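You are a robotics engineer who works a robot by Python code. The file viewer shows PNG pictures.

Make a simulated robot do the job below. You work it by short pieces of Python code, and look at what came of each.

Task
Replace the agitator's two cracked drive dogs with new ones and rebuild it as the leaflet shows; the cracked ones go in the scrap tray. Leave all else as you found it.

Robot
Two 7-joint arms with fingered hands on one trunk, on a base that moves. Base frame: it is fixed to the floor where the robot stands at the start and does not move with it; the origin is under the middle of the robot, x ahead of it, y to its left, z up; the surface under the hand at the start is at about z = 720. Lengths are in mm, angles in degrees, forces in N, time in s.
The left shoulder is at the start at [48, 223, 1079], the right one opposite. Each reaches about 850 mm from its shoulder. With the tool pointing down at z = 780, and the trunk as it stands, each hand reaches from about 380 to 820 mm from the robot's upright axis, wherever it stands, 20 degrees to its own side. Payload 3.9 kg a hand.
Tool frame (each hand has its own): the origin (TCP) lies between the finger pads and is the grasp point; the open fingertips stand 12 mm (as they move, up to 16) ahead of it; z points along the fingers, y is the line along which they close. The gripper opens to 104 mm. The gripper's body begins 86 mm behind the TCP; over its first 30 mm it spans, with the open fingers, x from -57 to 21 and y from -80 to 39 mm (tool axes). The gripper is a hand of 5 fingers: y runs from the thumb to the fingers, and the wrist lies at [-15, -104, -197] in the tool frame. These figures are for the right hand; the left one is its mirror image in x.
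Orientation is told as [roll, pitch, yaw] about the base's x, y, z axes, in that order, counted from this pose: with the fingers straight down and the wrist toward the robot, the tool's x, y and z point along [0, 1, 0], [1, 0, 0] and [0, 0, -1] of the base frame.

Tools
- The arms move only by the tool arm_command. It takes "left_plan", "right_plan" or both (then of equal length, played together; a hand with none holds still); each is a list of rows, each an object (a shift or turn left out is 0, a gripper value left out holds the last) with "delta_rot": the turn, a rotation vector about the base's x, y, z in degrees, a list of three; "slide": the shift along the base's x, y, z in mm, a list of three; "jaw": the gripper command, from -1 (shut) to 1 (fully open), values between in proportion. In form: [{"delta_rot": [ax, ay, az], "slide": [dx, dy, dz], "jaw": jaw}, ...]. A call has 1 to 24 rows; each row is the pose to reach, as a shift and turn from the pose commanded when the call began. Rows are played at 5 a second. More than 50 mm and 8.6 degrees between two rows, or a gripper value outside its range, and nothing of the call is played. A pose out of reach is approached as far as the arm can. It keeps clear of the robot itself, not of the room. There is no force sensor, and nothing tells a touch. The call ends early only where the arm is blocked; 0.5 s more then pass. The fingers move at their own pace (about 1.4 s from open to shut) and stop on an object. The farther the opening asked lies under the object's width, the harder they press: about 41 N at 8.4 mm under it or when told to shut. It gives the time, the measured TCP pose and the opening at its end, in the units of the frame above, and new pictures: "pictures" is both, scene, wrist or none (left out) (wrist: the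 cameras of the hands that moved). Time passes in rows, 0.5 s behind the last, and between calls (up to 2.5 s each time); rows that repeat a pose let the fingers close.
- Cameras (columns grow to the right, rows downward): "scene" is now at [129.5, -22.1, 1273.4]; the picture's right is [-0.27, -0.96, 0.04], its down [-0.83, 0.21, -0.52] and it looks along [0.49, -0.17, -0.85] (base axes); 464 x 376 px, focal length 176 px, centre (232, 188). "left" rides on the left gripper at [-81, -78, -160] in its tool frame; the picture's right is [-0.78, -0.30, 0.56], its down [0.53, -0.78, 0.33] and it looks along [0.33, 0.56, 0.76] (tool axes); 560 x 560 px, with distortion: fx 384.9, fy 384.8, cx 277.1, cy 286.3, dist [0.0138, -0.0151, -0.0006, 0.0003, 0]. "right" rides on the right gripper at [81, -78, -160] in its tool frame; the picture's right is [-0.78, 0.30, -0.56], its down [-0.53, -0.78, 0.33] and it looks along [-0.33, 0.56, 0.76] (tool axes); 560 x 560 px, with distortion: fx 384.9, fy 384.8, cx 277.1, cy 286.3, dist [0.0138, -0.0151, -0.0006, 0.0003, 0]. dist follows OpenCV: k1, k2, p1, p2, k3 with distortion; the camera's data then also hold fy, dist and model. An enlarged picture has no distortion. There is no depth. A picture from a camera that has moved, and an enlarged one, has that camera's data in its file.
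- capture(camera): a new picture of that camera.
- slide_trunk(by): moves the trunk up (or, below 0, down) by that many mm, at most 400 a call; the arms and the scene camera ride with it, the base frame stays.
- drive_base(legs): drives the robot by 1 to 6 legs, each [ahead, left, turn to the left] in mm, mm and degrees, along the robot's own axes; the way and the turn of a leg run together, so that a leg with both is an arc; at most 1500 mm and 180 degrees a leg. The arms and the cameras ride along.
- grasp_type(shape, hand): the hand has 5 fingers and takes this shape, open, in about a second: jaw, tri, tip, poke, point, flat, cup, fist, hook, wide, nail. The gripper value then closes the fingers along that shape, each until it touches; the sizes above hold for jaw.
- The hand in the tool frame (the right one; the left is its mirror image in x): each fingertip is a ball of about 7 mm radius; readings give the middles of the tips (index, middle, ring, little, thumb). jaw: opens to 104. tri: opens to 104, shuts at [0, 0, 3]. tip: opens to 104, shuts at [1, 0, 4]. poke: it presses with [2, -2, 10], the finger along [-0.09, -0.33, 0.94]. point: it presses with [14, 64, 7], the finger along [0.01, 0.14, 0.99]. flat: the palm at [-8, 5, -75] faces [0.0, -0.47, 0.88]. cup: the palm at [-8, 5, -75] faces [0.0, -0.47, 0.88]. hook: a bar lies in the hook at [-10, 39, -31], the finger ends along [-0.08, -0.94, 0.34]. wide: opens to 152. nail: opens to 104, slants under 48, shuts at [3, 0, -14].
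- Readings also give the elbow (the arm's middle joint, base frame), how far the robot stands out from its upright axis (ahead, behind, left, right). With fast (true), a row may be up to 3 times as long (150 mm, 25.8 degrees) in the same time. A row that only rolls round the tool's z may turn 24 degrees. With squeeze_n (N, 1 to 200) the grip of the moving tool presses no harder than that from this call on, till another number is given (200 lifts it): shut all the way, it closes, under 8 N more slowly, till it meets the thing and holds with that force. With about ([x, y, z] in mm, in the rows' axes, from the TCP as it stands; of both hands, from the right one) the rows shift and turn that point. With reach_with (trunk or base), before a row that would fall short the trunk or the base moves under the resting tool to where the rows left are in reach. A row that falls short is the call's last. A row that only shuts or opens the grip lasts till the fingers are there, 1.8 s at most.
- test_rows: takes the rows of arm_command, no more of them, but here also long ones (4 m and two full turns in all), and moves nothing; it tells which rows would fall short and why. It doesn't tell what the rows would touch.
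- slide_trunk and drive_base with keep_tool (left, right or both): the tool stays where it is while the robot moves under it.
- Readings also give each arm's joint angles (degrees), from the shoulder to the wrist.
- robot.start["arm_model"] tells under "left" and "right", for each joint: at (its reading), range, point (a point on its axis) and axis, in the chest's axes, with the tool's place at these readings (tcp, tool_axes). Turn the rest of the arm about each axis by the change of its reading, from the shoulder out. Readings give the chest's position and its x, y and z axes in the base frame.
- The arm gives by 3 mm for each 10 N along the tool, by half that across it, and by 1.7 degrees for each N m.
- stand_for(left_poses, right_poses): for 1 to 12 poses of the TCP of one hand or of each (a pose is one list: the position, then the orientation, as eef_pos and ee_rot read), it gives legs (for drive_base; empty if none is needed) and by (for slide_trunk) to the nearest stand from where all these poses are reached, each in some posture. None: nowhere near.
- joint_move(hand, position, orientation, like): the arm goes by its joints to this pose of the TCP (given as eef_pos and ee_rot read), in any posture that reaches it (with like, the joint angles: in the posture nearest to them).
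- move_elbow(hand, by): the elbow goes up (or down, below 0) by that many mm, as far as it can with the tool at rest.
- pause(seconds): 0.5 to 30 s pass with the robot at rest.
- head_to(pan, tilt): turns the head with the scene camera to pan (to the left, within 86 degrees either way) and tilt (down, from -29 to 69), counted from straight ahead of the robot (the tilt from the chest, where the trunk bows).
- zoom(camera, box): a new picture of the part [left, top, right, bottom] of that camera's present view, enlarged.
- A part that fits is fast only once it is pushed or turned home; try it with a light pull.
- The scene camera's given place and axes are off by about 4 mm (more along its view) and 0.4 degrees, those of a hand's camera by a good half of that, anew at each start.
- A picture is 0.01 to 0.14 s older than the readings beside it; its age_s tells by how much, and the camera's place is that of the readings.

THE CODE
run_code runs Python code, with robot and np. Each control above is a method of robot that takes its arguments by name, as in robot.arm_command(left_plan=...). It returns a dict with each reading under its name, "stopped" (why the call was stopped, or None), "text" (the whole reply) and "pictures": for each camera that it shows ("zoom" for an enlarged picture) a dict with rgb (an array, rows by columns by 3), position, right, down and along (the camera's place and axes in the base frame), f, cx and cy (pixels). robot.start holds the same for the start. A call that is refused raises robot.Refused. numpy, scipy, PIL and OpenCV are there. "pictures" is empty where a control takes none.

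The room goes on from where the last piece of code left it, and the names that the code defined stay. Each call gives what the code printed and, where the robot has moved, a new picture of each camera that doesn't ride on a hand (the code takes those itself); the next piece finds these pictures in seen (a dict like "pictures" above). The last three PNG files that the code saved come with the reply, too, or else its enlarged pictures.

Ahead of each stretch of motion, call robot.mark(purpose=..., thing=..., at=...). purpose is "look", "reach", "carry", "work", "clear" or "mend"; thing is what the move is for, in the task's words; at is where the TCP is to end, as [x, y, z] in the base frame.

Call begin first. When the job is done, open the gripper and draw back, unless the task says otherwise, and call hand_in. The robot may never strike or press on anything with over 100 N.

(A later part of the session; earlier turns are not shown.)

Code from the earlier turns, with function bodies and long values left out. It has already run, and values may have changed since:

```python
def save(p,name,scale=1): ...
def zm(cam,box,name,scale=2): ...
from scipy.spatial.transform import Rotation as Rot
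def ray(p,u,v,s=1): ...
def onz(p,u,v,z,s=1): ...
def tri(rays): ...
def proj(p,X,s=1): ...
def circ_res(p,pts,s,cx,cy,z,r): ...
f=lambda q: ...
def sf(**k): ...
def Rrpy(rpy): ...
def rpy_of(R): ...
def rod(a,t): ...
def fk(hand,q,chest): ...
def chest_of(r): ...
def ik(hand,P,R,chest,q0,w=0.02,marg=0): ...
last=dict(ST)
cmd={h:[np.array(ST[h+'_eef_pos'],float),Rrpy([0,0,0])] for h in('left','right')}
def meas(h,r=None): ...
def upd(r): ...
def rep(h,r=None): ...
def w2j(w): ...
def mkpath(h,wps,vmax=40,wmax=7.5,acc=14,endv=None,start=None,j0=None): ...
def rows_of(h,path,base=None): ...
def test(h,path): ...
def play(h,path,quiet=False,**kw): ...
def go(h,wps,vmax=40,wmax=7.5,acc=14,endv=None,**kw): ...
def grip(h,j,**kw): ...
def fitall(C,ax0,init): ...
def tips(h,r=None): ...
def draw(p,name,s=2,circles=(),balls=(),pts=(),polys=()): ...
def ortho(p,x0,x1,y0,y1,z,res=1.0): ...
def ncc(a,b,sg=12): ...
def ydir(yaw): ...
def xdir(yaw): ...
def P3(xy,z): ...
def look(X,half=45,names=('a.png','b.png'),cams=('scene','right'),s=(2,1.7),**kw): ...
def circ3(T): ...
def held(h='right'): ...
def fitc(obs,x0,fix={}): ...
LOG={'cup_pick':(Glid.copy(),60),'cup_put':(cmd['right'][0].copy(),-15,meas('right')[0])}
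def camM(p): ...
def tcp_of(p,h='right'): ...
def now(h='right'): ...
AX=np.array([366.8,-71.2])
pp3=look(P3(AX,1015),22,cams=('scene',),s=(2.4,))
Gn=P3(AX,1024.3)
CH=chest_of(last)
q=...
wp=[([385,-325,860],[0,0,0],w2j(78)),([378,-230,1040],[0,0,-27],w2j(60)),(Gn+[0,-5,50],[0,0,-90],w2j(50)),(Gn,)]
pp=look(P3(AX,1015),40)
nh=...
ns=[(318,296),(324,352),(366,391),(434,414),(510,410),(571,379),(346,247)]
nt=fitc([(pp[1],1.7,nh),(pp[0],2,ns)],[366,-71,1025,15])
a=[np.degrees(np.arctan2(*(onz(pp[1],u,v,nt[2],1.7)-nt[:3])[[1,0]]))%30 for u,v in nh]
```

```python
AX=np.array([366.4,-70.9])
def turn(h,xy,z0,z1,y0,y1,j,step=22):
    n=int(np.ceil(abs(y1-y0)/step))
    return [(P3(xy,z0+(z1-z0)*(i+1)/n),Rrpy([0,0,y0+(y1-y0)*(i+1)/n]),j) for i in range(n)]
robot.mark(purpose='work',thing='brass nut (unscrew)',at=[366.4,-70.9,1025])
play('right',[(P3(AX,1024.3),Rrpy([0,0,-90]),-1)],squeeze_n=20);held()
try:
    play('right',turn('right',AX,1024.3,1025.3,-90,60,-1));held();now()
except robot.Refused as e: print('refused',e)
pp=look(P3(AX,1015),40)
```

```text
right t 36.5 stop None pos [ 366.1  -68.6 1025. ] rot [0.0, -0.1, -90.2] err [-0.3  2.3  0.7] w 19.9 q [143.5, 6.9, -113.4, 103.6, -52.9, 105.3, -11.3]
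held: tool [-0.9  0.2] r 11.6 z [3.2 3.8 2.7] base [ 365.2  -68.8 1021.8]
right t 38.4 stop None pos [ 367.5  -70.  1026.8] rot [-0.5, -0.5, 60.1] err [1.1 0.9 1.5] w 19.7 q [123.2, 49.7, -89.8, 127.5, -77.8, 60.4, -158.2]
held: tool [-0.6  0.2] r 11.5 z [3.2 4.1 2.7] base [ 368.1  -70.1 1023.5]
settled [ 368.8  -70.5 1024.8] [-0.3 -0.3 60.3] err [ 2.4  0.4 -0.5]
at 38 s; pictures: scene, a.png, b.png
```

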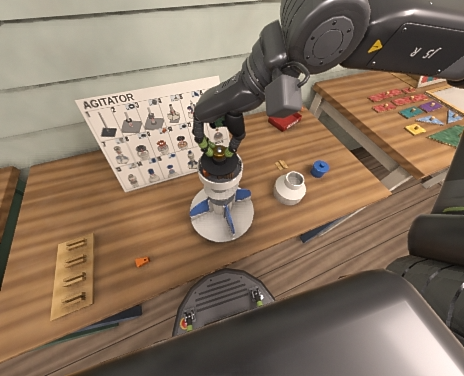

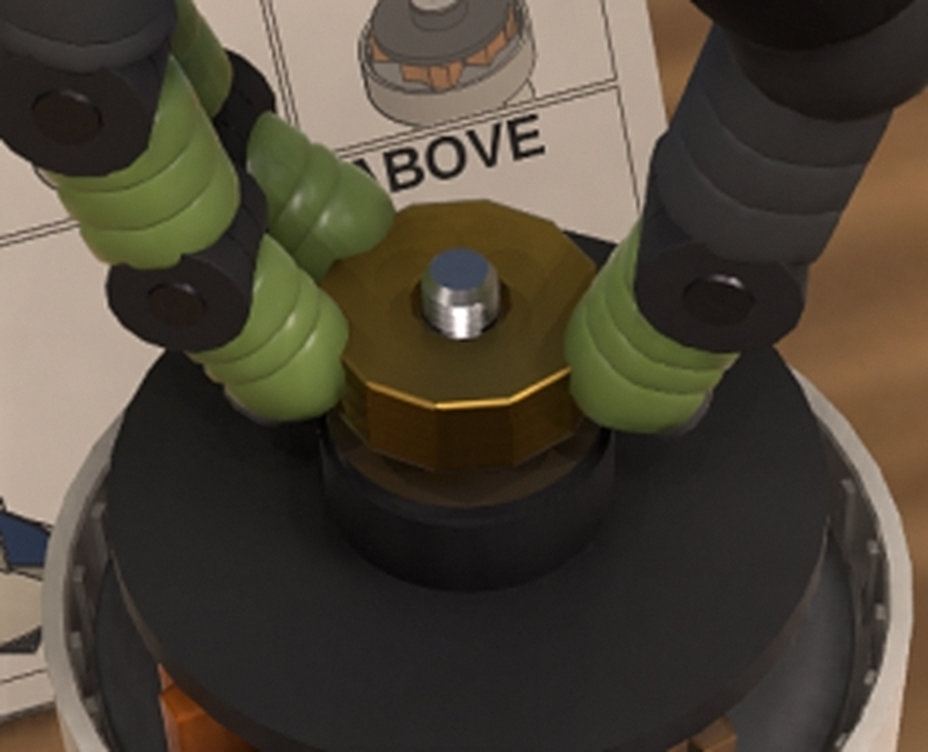

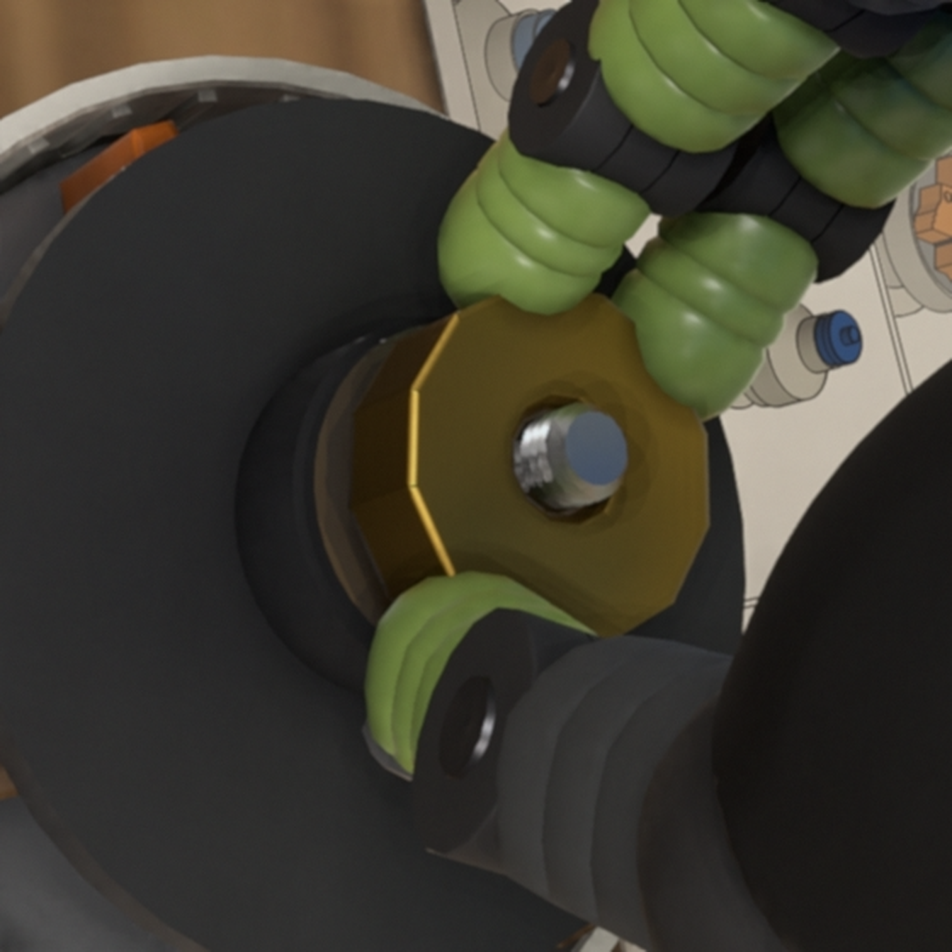

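```python
ppa=pp
play('right',[(P3(AX,1027.3),Rrpy([0,0,60]),-1),(P3(AX,1028.8),Rrpy([0,0,60]),-1)]);held();now()
pp=look(P3(AX,1015),40)
```

```text
right t 39.1 stop None pos [ 367.4  -70.5 1025.9] rot [0.0, -0.1, 59.8] err [ 1.   0.4 -2.9] w 19.3 q [123.2, 49.6, -89.7, 127.2, -77.3, 60.7, -158.2]
held: tool [-0.6  0.2] r 11.5 z [3.2 4.1 2.7] base [ 368.   -70.6 1022.6]
settled [ 367.5  -70.7 1027.1] [ 0.1 -0.1 60.1] err [ 1.1  0.2 -1.7]
at 39 s; pictures: scene, a.png, b.png
```

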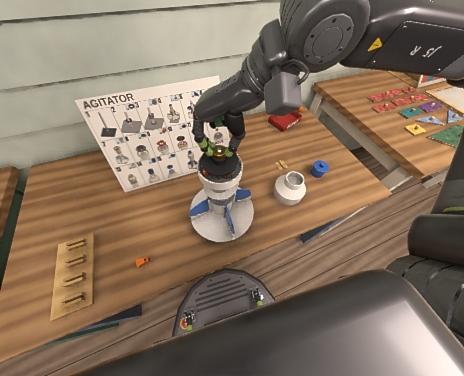

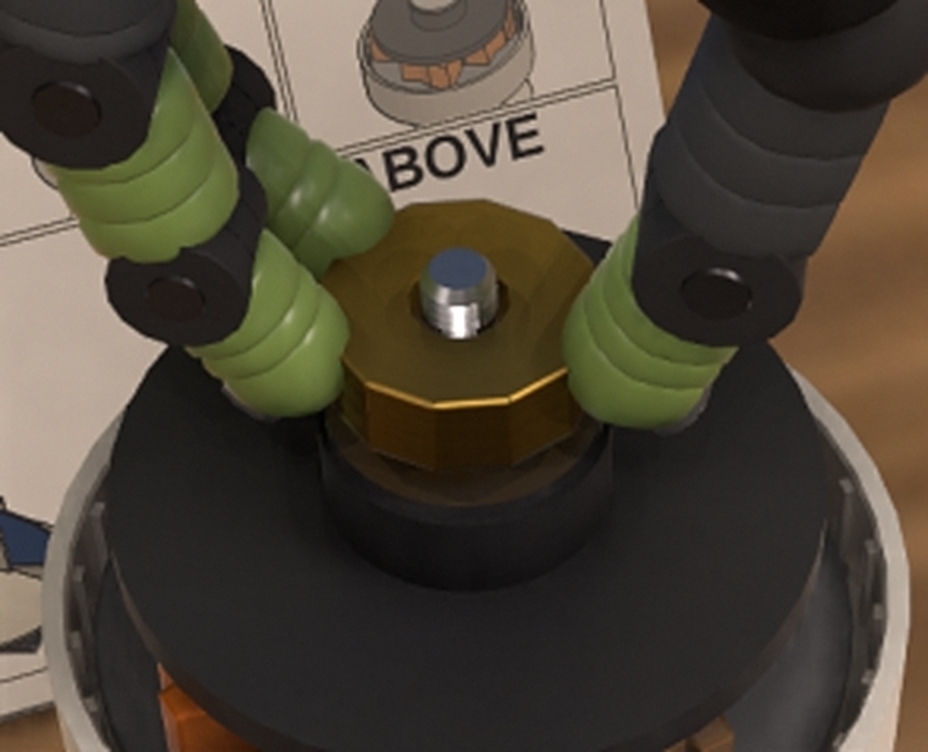

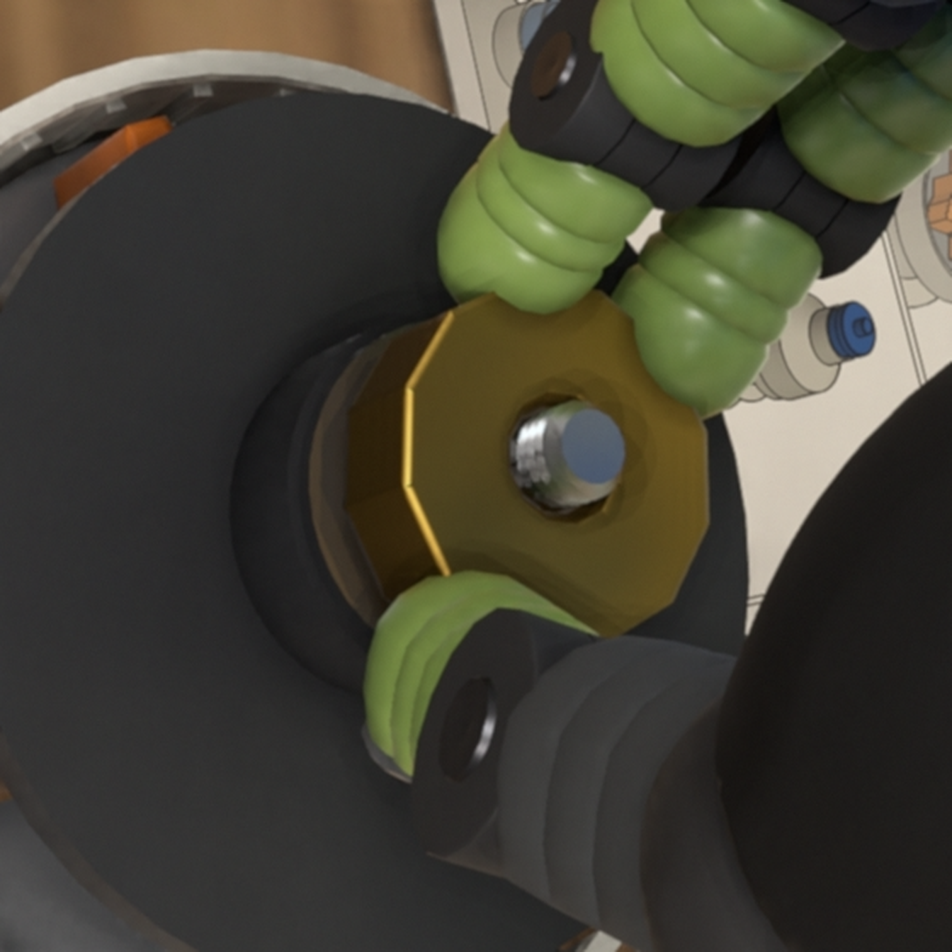

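```python
def stroke(z,zpull,ya,yb,open_w=42,h='right'):
    P,R=cmd[h];y=rpy_of(R)[2];jo=w2j(open_w)
    pth=[(P.copy(),R,jo)]+turn(h,AX,P[2],z,y,ya,jo,step=23.5)+[(P3(AX,z),Rrpy([0,0,ya]),-1)]+turn(h,AX,z,z+zpull,ya,yb,-1,step=23.5)
    return pth
pth=stroke(1024.3,3,-135,60);print(len(pth));t=test('right',pth)
if 'every row' in t['text']:
    play('right',pth);held();now()
    ppb=pp;pp=look(P3(AX,1015),40)
```

```text
20
right hand would fall short: row 10, 11, 12 (row 10: joint 7 at its end (1 is at the shoulder); short by 0.0 mm and 150.0 degrees; another posture of the arm reaches the last pose; with reach_with the robot looks for a place from which the rows are in reach)
right fingertips at the last pose, as now bent (base frame): [[366.0, -51.0, 1023.0], [382.0, -59.0, 1023.0], [386.0, -86.0, 1092.0], [396.0, -93.0, 1097.0], [356.0, -86.0, 1024.0]]
at 39 s; pictures: scene
```

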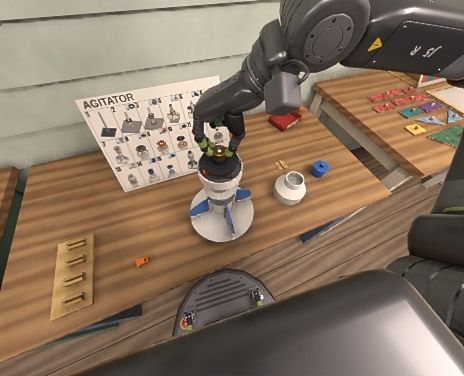

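```python
def rows_of(h,path,base=None):
    P0,R0_=base or cmd[h];out=[];prev=np.zeros(3)
    for P,R,j in path:
        v=Rot.from_matrix(R@R0_.T).as_rotvec(degrees=True);n=np.linalg.norm(v)
        if n>1e-6:
            c=[v,v-360*v/n];v=min(c,key=lambda a:np.linalg.norm(a-prev))
        prev=v;out.append(dict(slide=[float(x) for x in P-P0],delta_rot=[float(x) for x in v],jaw=float(j)))
    return out
t=test('right',pth)
if 'every row' in t['text']:
    play('right',pth);held();now()
    ppb=pp;pp=look(P3(AX,1015),40)
```

```text
every row is in reach
right fingertips at the last pose, as now bent (base frame): [[366.0, -51.0, 1023.0], [382.0, -59.0, 1023.0], [386.0, -86.0, 1092.0], [396.0, -93.0, 1097.0], [356.0, -86.0, 1024.0]]
right t 46.0 stop None pos [ 366.3  -70.2 1026. ] rot [0.0, -0.3, 59.9] err [-0.1  0.7 -1.3] w 20.6 q [123.6, 49.6, -88.9, 127.1, -76.8, 61.1, -158.1]
held: tool [-1.9  0.8] r 11.6 z [4.1 3.9 1.4] base [ 368.3  -70.5 1022.9]
settled [ 368.8  -70.8 1026.6] [ 0.1 -0.3 60. ] err [ 2.4  0.1 -0.7]
at 46 s; pictures: scene, a.png, b.png
```

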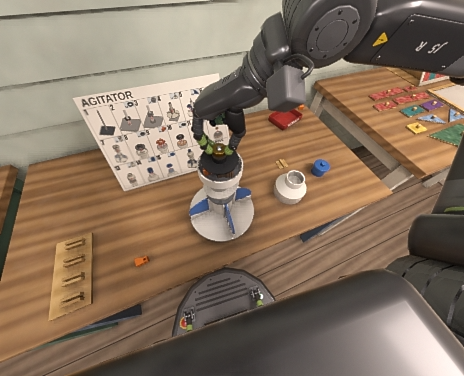

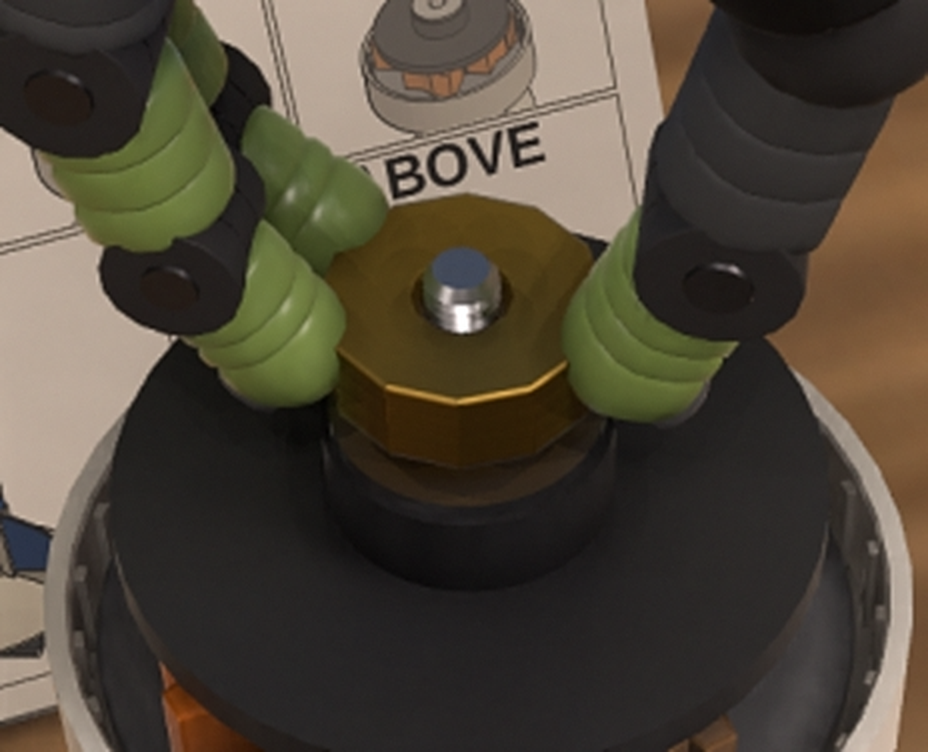

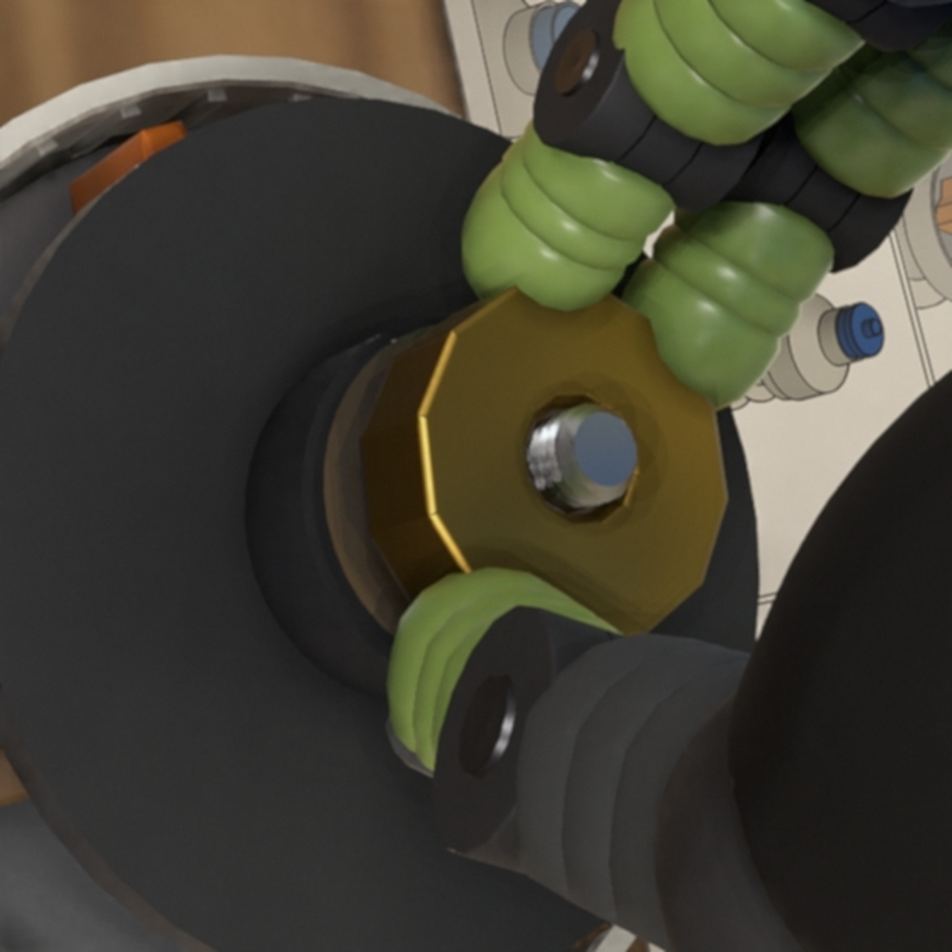

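```python
total=345
def nutz():
    # height of the nut's top from the scene camera: lowest bright brass edge along the axis' column
    p=look(P3(AX,1015),40,cams=('scene',),names=('tmp.png',),s=(1,))[0];im=p['rgb'].astype(float)
    u,v=proj(p,P3(AX,1015))[0];band=im[:,int(u)-6:int(u)+7].mean(1)
    brass=(band[:,0]-band[:,2])/(band.sum(1)+30)
    idx=np.where((brass>0.25)&(np.arange(len(brass))>70)&(np.arange(len(brass))<260))[0]
    return p,idx.min(),idx.max()
for k in range(2):
    z=1023.8+total/360*1.25
    play('right',stroke(z,3,-135,60));total+=195;held();now()
    p,a,b=nutz();print(total,a,b)
    draw(p,'ab'[k]+'.png',2)
    if b<215:break
```

```text
right t 52.7 stop None pos [ 365.6  -69.4 1025.9] rot [-0.2, -0.2, 60.4] err [-0.8  1.5 -2.1] w 19.4 q [122.1, 49.5, -87.0, 127.2, -77.2, 62.3, -158.2]
held: tool [-0.7  0.5] r 11.2 z [4.8 4.6 1.4] base [ 366.5  -69.3 1022.3]
settled [ 366.1  -68.4 1025.9] [-0.1 -0.2 60.6] err [-0.3  2.5 -2.1]
540 97 230
right t 59.7 stop None pos [ 368.3  -69.8 1027.8] rot [-0.4, -0.5, 60.1] err [ 1.9  1.1 -0.9] w 19.5 q [122.2, 49.6, -86.6, 127.1, -77.4, 62.6, -158.1]
held: tool [2.3 0.3] r 11.2 z [3.6 3.6 2.3] base [ 366.4  -68.4 1024.6]
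settled [ 368.6  -71.4 1027.5] [-0.3 -0.5 60.3] err [ 2.2 -0.5 -1.2]
735 95 227
at 60 s; pictures: scene, a.png, tmp.png, b.png
```

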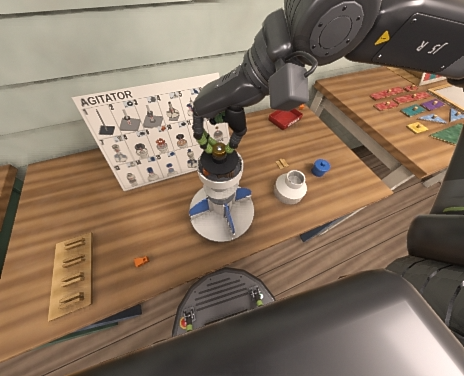

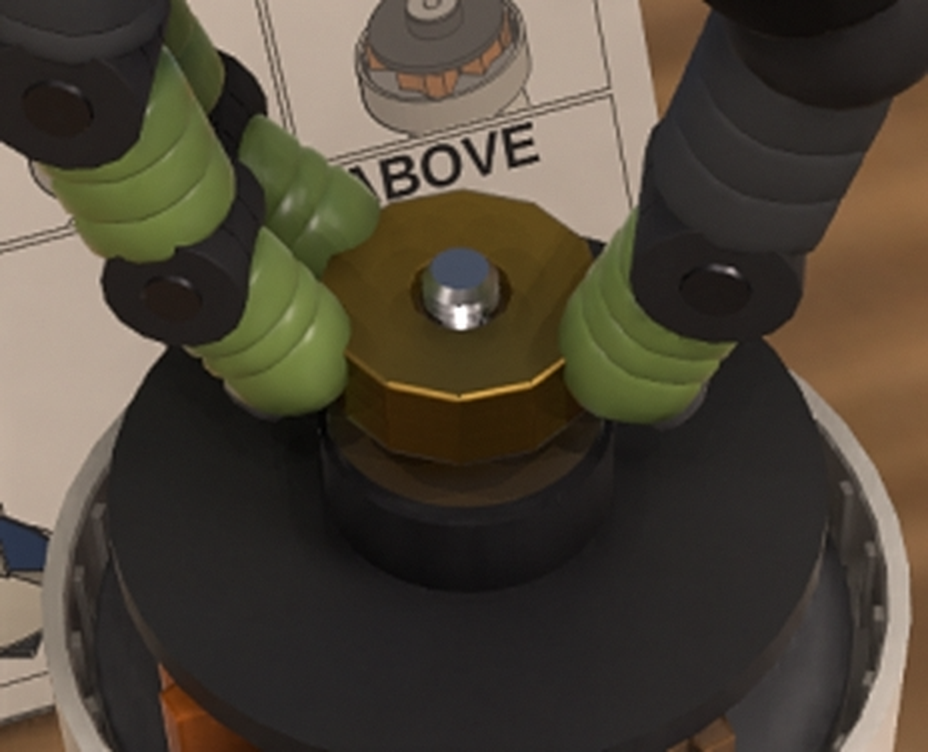

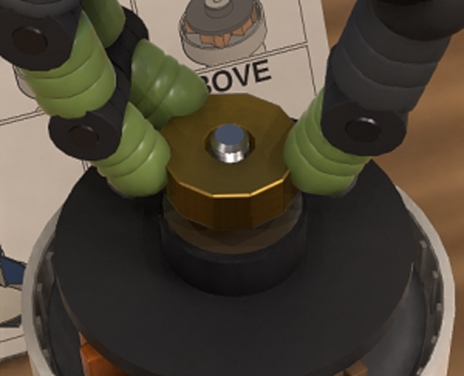

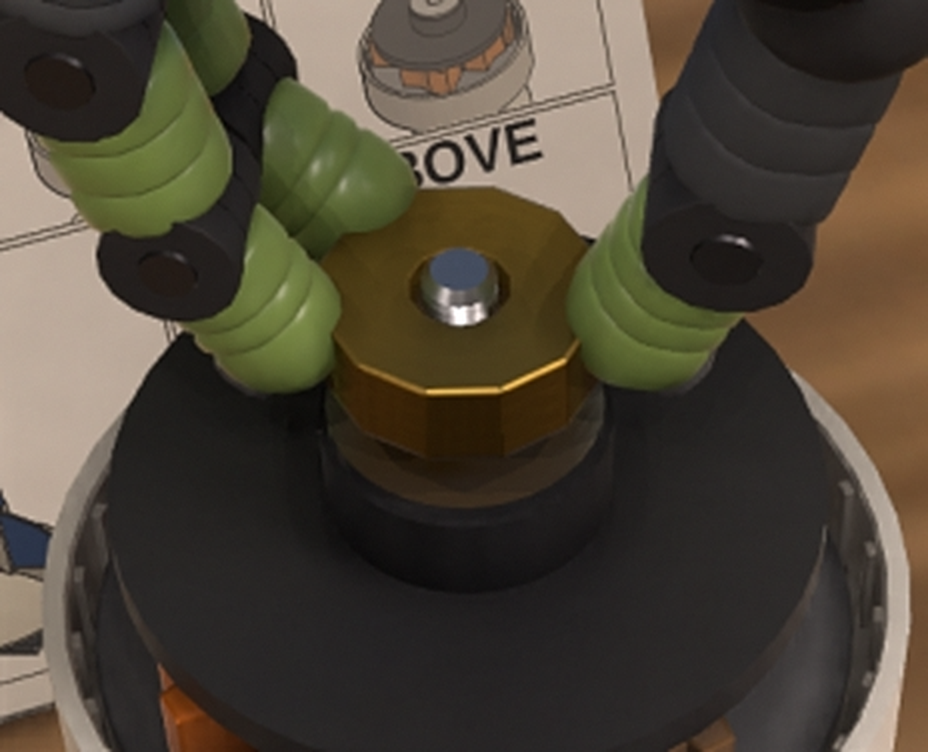

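```python
def nutz():
    p=look(P3(AX,1015),40,cams=('scene',),names=('tmp.png',),s=(1,))[0];im=p['rgb'].astype(float)
    u,v=proj(p,P3(AX,1015))[0];band=im[:,int(u)-8:int(u)+9].mean(1)
    brass=(band[:,0]-band[:,2])/(band.sum(1)+30)
    idx=np.where((brass>0.25)&(np.arange(len(brass))>45)&(np.arange(len(brass))<260))[0]
    return p,idx.min(),idx.max()
hist=[(735,95,227)]
def unscrew(n):
    global total
    for k in range(n):
        z=1023.5+total/360*1.25
        r=play('right',stroke(z,3.2,-135,60),quiet=True);total+=195
        p,a,b=nutz();print(total,a,b,r['clock'],r['right_gripper_width'],r['right_eef_pos'],r['stopped']);hist.append((total,a,b))
        if hist[-2][2]-b>=5 or hist[-2][1]-a>=5 or r['stopped'] or r['right_gripper_width']<16 or abs(hist[-2][2]-b)<1: print('check');break
    draw(p,'a.png',2)
unscrew(3)
pp=look(P3(AX,1020),40,names=('a.png','b.png'))
```

```text
930 93 225 66.0 18.8 [368.3, -69.8, 1028.1] None
1125 91 223 72.6 16.8 [367.5, -70.7, 1028.6] None
1320 89 221 79.8 19.6 [367.1, -70.0, 1030.1] None
at 80 s; pictures: scene, tmp.png, a.png, b.png
```

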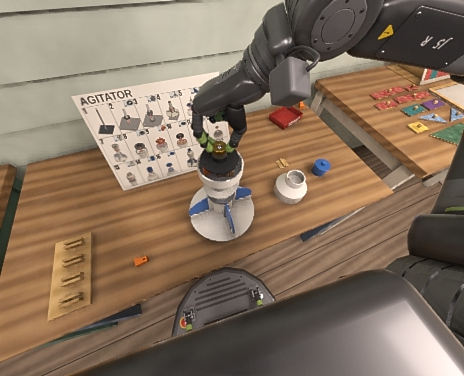

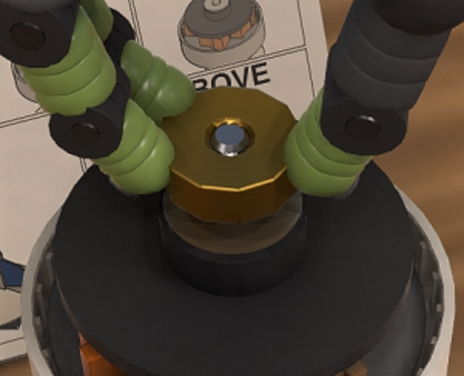

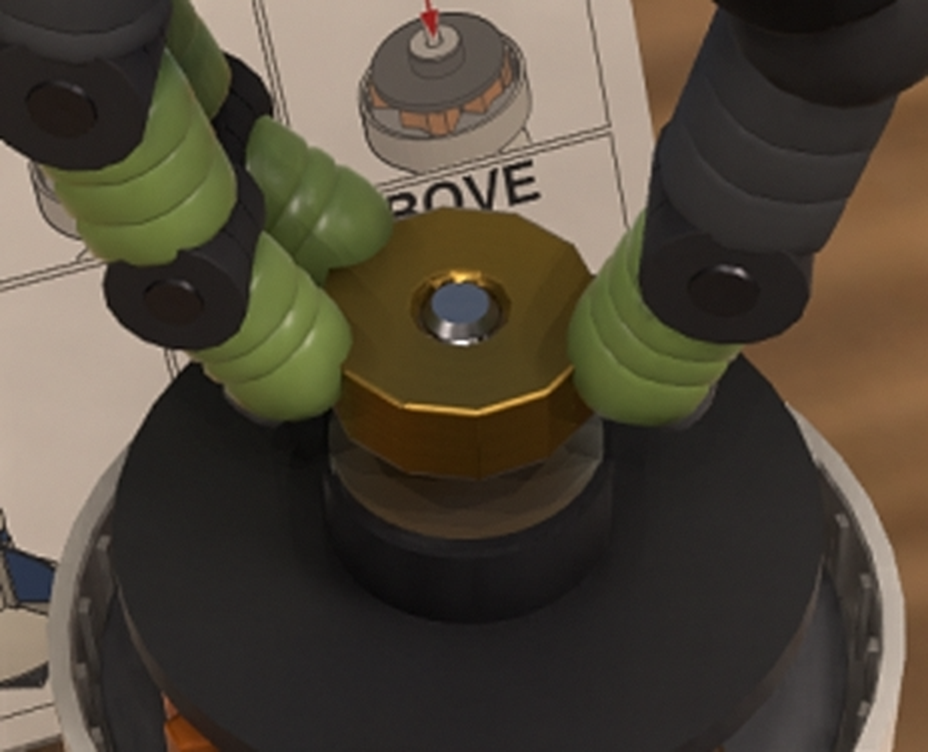

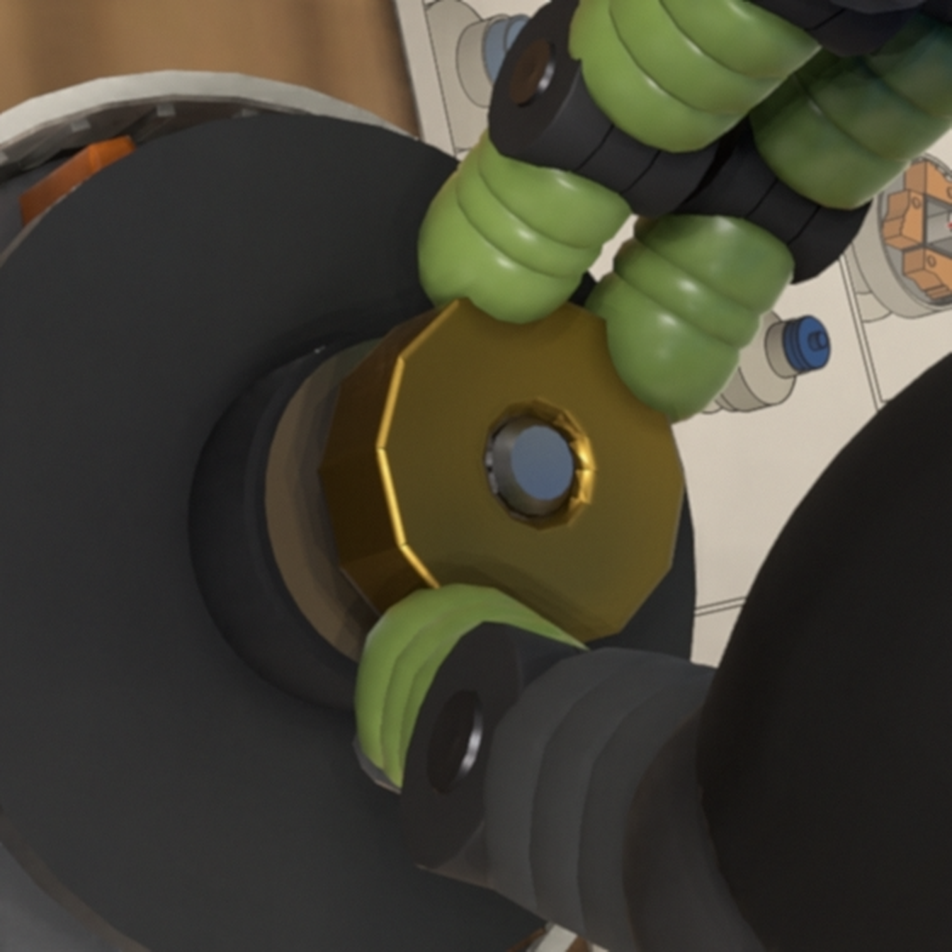

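```python
def unscrew(n,z00=1022.5):
    global total
    for k in range(n):
        z=z00+total/360*1.25
        r=play('right',stroke(z,3.4,-135,60),quiet=True);total+=195
        p,a,b=nutz();print(total,a,b,r['clock'],r['right_gripper_width'],r['right_eef_pos'],r['stopped']);hist.append((total,a,b))
        if hist[-2][2]-b>=4 or hist[-2][1]-a>=4 or r['stopped'] or r['right_gripper_width']<15 or abs(hist[-2][2]-b)<1: print('check');break
unscrew(4)
pp=look(P3(AX,1020),40,names=('a.png','b.png'))
```

```text
1515 76 211 86.8 19.3 [365.5, -71.3, 1031.9] None
check
at 87 s; pictures: scene, tmp.png, a.png, b.png
```

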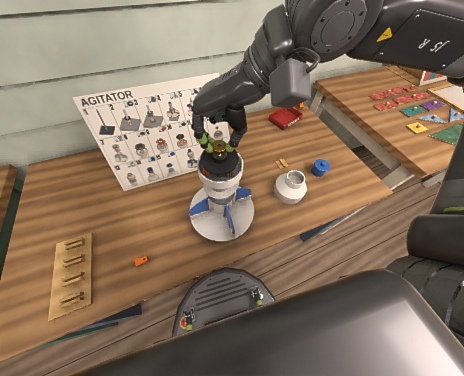

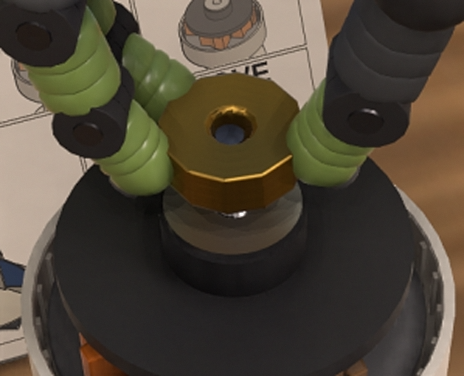

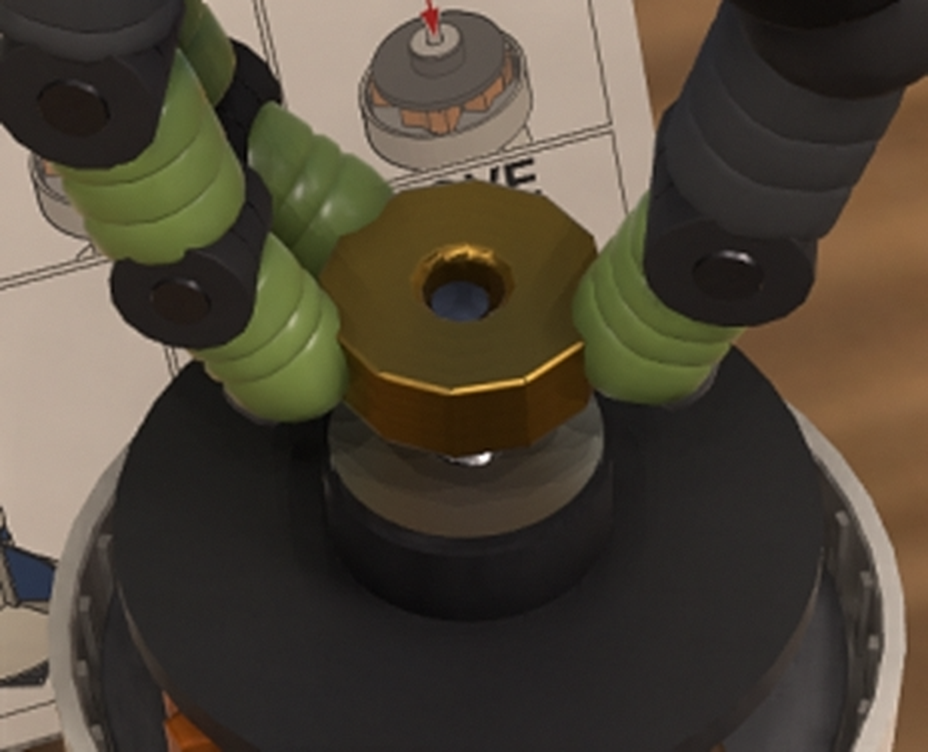

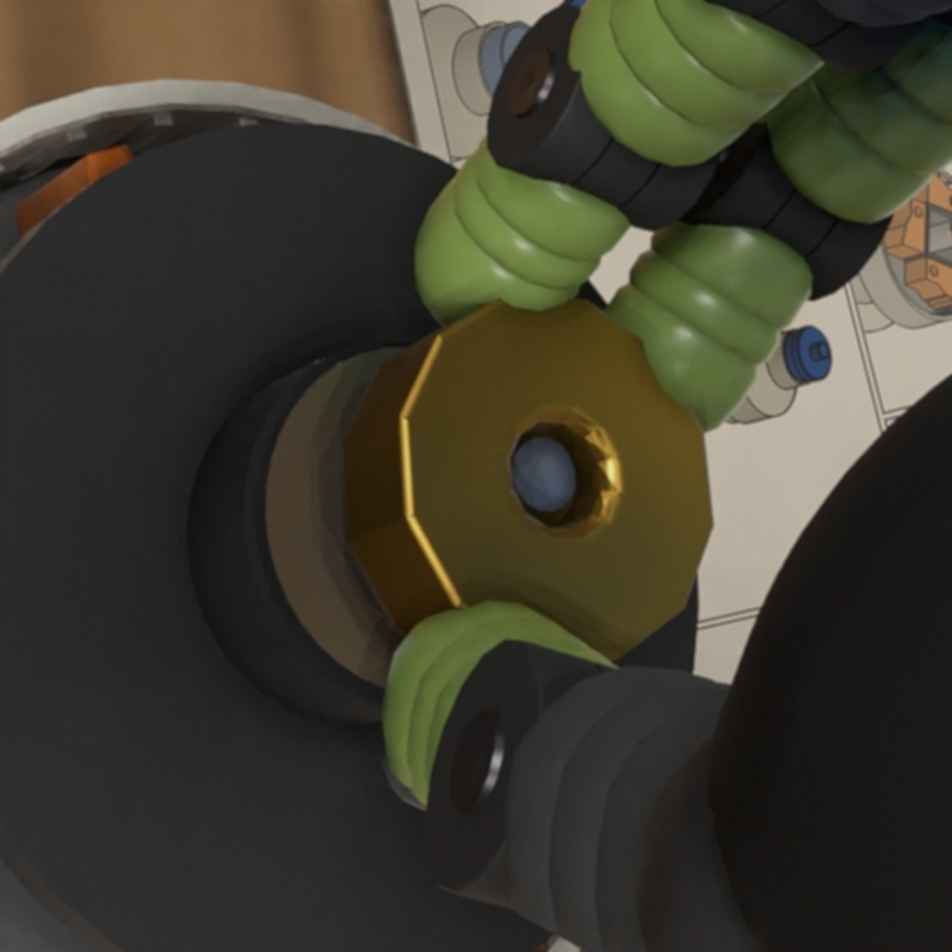

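```python
P=cmd['right'][0].copy();print(P)
nh=[(402,416),(409,516),(460,608),(610,660),(684,610),(714,524),(706,436),(580,299),(502,300),(439,337)]
nt=fitc([(pp[1],1.7,nh)],[366,-71,1033,15],fix=dict(r=15));print(nt[:3]-tcp_of(pp[1])[0])
wp=[(P+[0,0,22],),(P+[25,-50,40],[0,0,48]),([520,-245,930],[0,0,5]),([580,-290,790],[0,0,-10]),([580,-290,733.5],)]
pth=mkpath('right',wp,endv=4);print(len(pth));t=test('right',pth)
if 'every row' in t['text']:
    robot.mark(purpose='carry',thing='brass nut',at=[580,-290,733.5])
    play('right',pth);held();now()
    pp=look([580,-290,728],40,names=('b.png','c.png'))
    pp2=look(P3(AX,1008),30,cams=('scene',),s=(2.4,))
```

```text
[ 366.4  -70.9 1030.5]
[ 366.6  -73.1 1032.4   15. ] rms 0.17
[ 1.1 -1.2  1.1]
21
every row is in reach
right fingertips at the last pose, as now bent (base frame): [[597.0, -283.0, 730.0], [595.0, -301.0, 730.0], [571.0, -313.0, 800.0], [568.0, -324.0, 805.0], [562.0, -288.0, 732.0]]
right t 91.3 stop None pos [ 579.  -291.5  733.8] rot [0.0, -0.1, -10.0] err [-1.  -1.5  0.3] w 18.8 q [90.7, 52.0, -107.6, 94.9, -135.7, 51.3, -104.4]
held: tool [-0.2 -0.7] r 11.9 z [3.8 3.1 1.7] base [ 578.3 -291.5  730.9]
settled [ 580.6 -292.1  733.5] [ 0.1  0.  -9.9] err [ 0.6 -2.1 -0. ]
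at 91 s; pictures: scene, b.png, c.png, a.png
```

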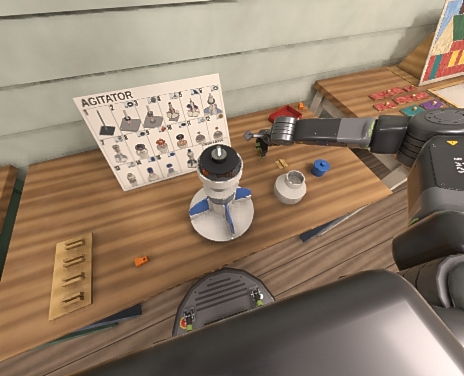

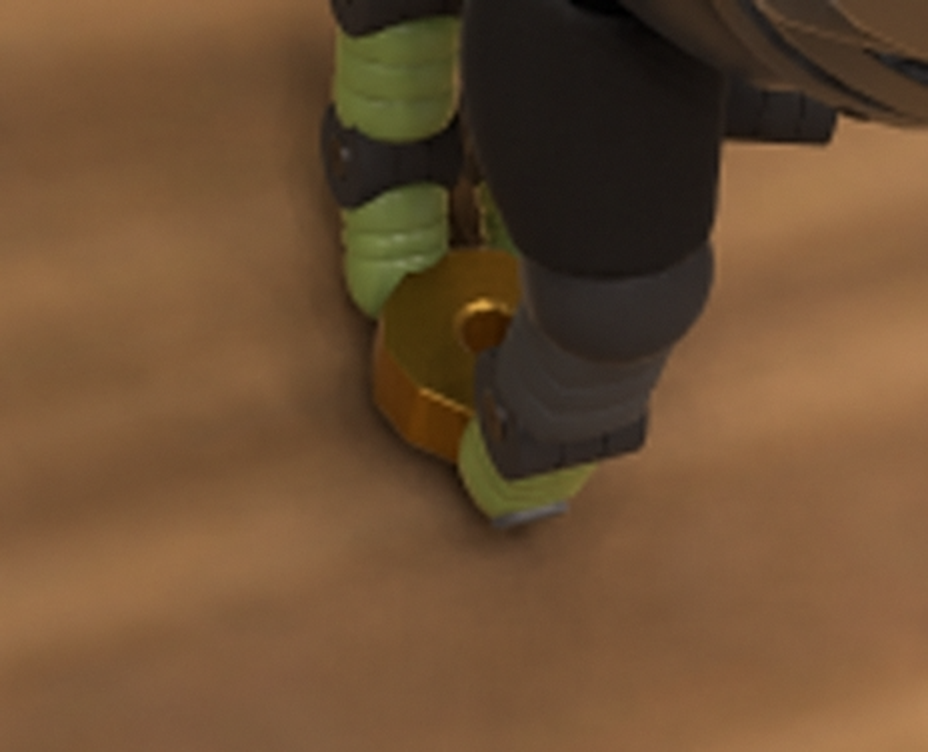

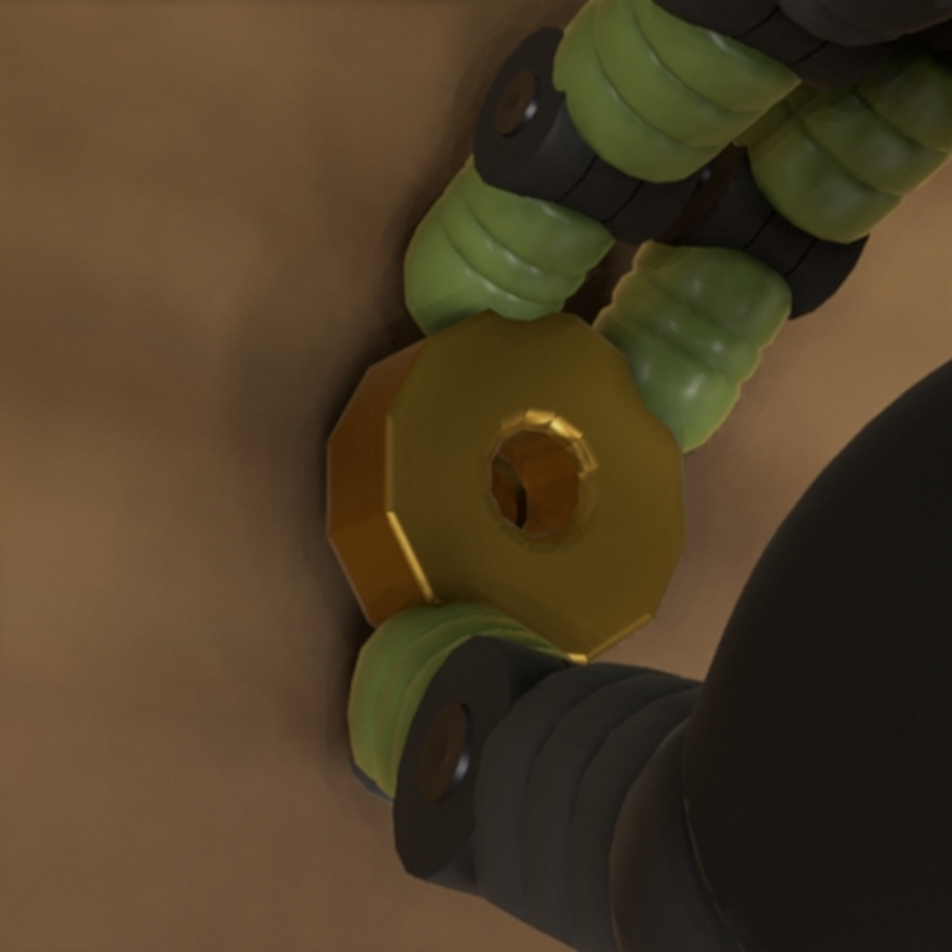

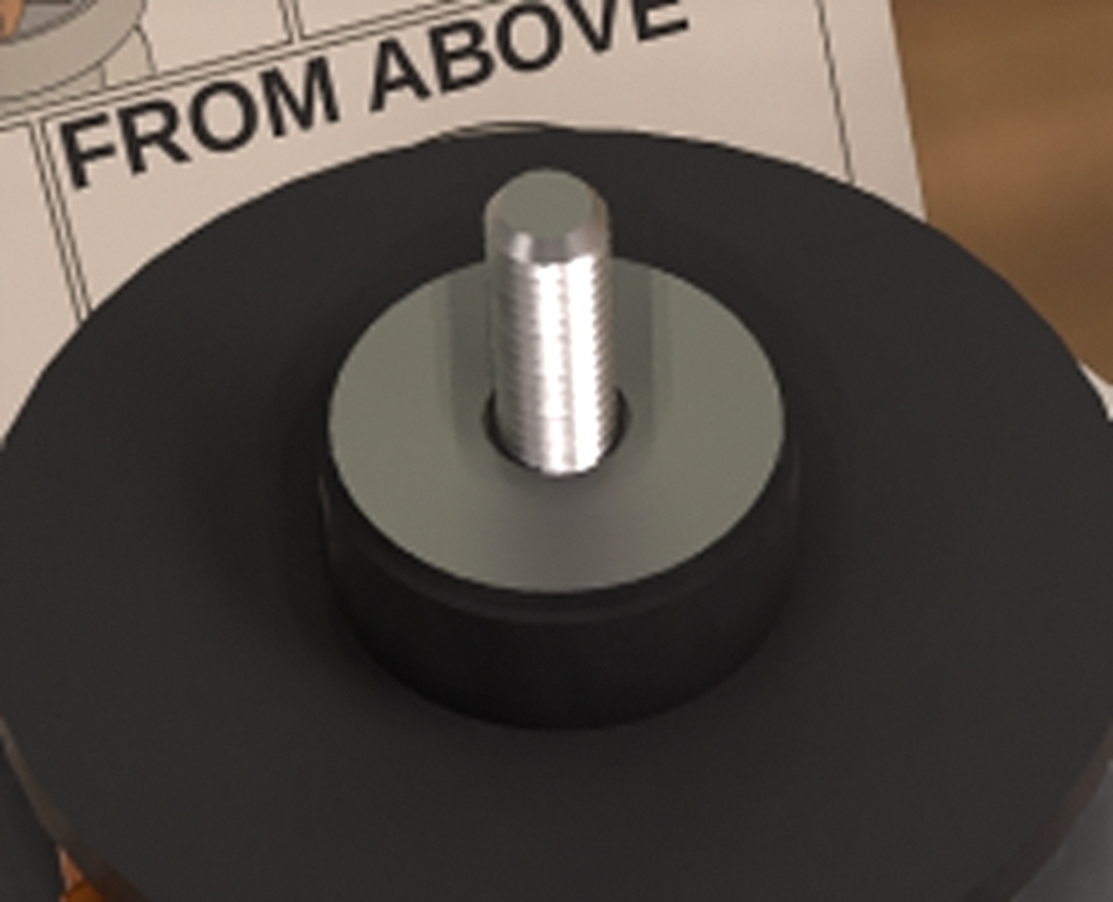

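```python
pW=pp2[0];F=dict(x=366.8,y=-70.6)
for n,pts,i in (('studtop',[(497,205),(512,178),(548,169),(583,180),(597,205),(580,229),(548,236),(512,228)],(1030,3)),
  ('washer',[(328,420),(360,515),(450,577),(560,592),(670,570),(755,505),(786,420),(760,335),(680,272),(430,280),(355,340)],(1009,15)),
  ('hole',[(485,410),(505,455),(558,476),(612,452),(631,408)],(1009,4.5)),
  ('bosstop',[(320,480),(380,565),(460,610),(560,622),(660,603),(745,555),(797,470)],(1007,16)),
  ('bossbot',[(345,610),(400,680),(480,720),(565,731),(660,715),(740,665),(790,590)],(998,16)),
  ('covertop',[(5,440),(90,315),(250,195),(420,140),(620,128),(850,180),(1000,275),(1110,415)],(998,40))):
    print(n,end=' ');fitc([(pW,2.4,pts)],[0,0,*i],fix=F)
nh=[(386,418),(388,512),(433,601),(585,661),(652,617),(686,535),(683,445),(570,312),(492,311),(426,341)]
nt=fitc([(pp[1],1.7,nh)],[580,-290,735,15],fix=dict(r=15));print(nt[:3]-tcp_of(pp[1])[0])
nb=fitc([(pp[1],1.7,[(327,439),(327,528),(370,622),(368,368)])],[580,-290,725,15],fix=dict(r=15,x=nt[0],y=nt[1]))
```

```text
studtop [ 366.8  -70.6 1030.6    3. ] rms 0.23
washer [ 366.8  -70.6 1011.    15.2] rms 0.34
hole [ 366.8  -70.6 1010.9    4.8] rms 0.37
bosstop [ 366.8  -70.6 1009.3   16.1] rms 0.27
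bossbot [366.8 -70.6 997.8  15.7] rms 0.34
covertop [366.8 -70.6 998.4  39.6] rms 0.42
[ 579.6 -293.   733.8   15. ] rms 0.21
[-1.  -0.9  0.3]
[ 579.6 -293.   723.5   15. ] rms 0.09
at 91 s; pictures: none, as the robot has not moved
```

```python
robot.mark(purpose='clear',thing='brass nut',at=[580,-290,790])
play('right',[(np.array([580,-290,732.3]),Rrpy([0,0,-10]),-1),(np.array([580,-290,732.3]),Rrpy([0,0,-10]),w2j(48))])
LOG['nut_put']=(cmd['right'][0].copy(),-10)
pNut=look([580,-290,728],40,names=('tmp.png','c.png'))
Gc=P3(AX,1011)
robot.mark(purpose='reach',thing='dog cover with the washer on it',at=list(Gc))
wp=[([580,-290,790],[0,0,-10],w2j(48)),([520,-245,930],[0,0,5]),(Gc+[22,-45,55],[0,0,48],w2j(52)),(Gc+[0,0,35],[0,0,60]),(Gc,)]
go('right',wp,endv=5);now()
pp=look(P3(AX,1008),40)
```

```text
right t 93.2 stop None pos [ 579.2 -290.8  732.5] rot [0.0, -0.2, -10.0] err [-0.8 -0.8  0.2] w 43.6 q [90.4, 52.0, -107.6, 94.9, -136.1, 51.2, -104.1]
right t 98.1 stop None pos [ 365.7  -71.6 1011.5] rot [-0.1, -0.2, 59.9] err [-0.7 -0.7  0.5] w 51.2 q [119.2, 49.9, -86.7, 128.6, -80.6, 62.1, -156.5]
settled [ 366.6  -71.1 1010.8] [ 0.1 -0.  59.9] err [ 0.2 -0.2 -0.2]
at 98 s; pictures: scene, c.png, a.png, b.png
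```

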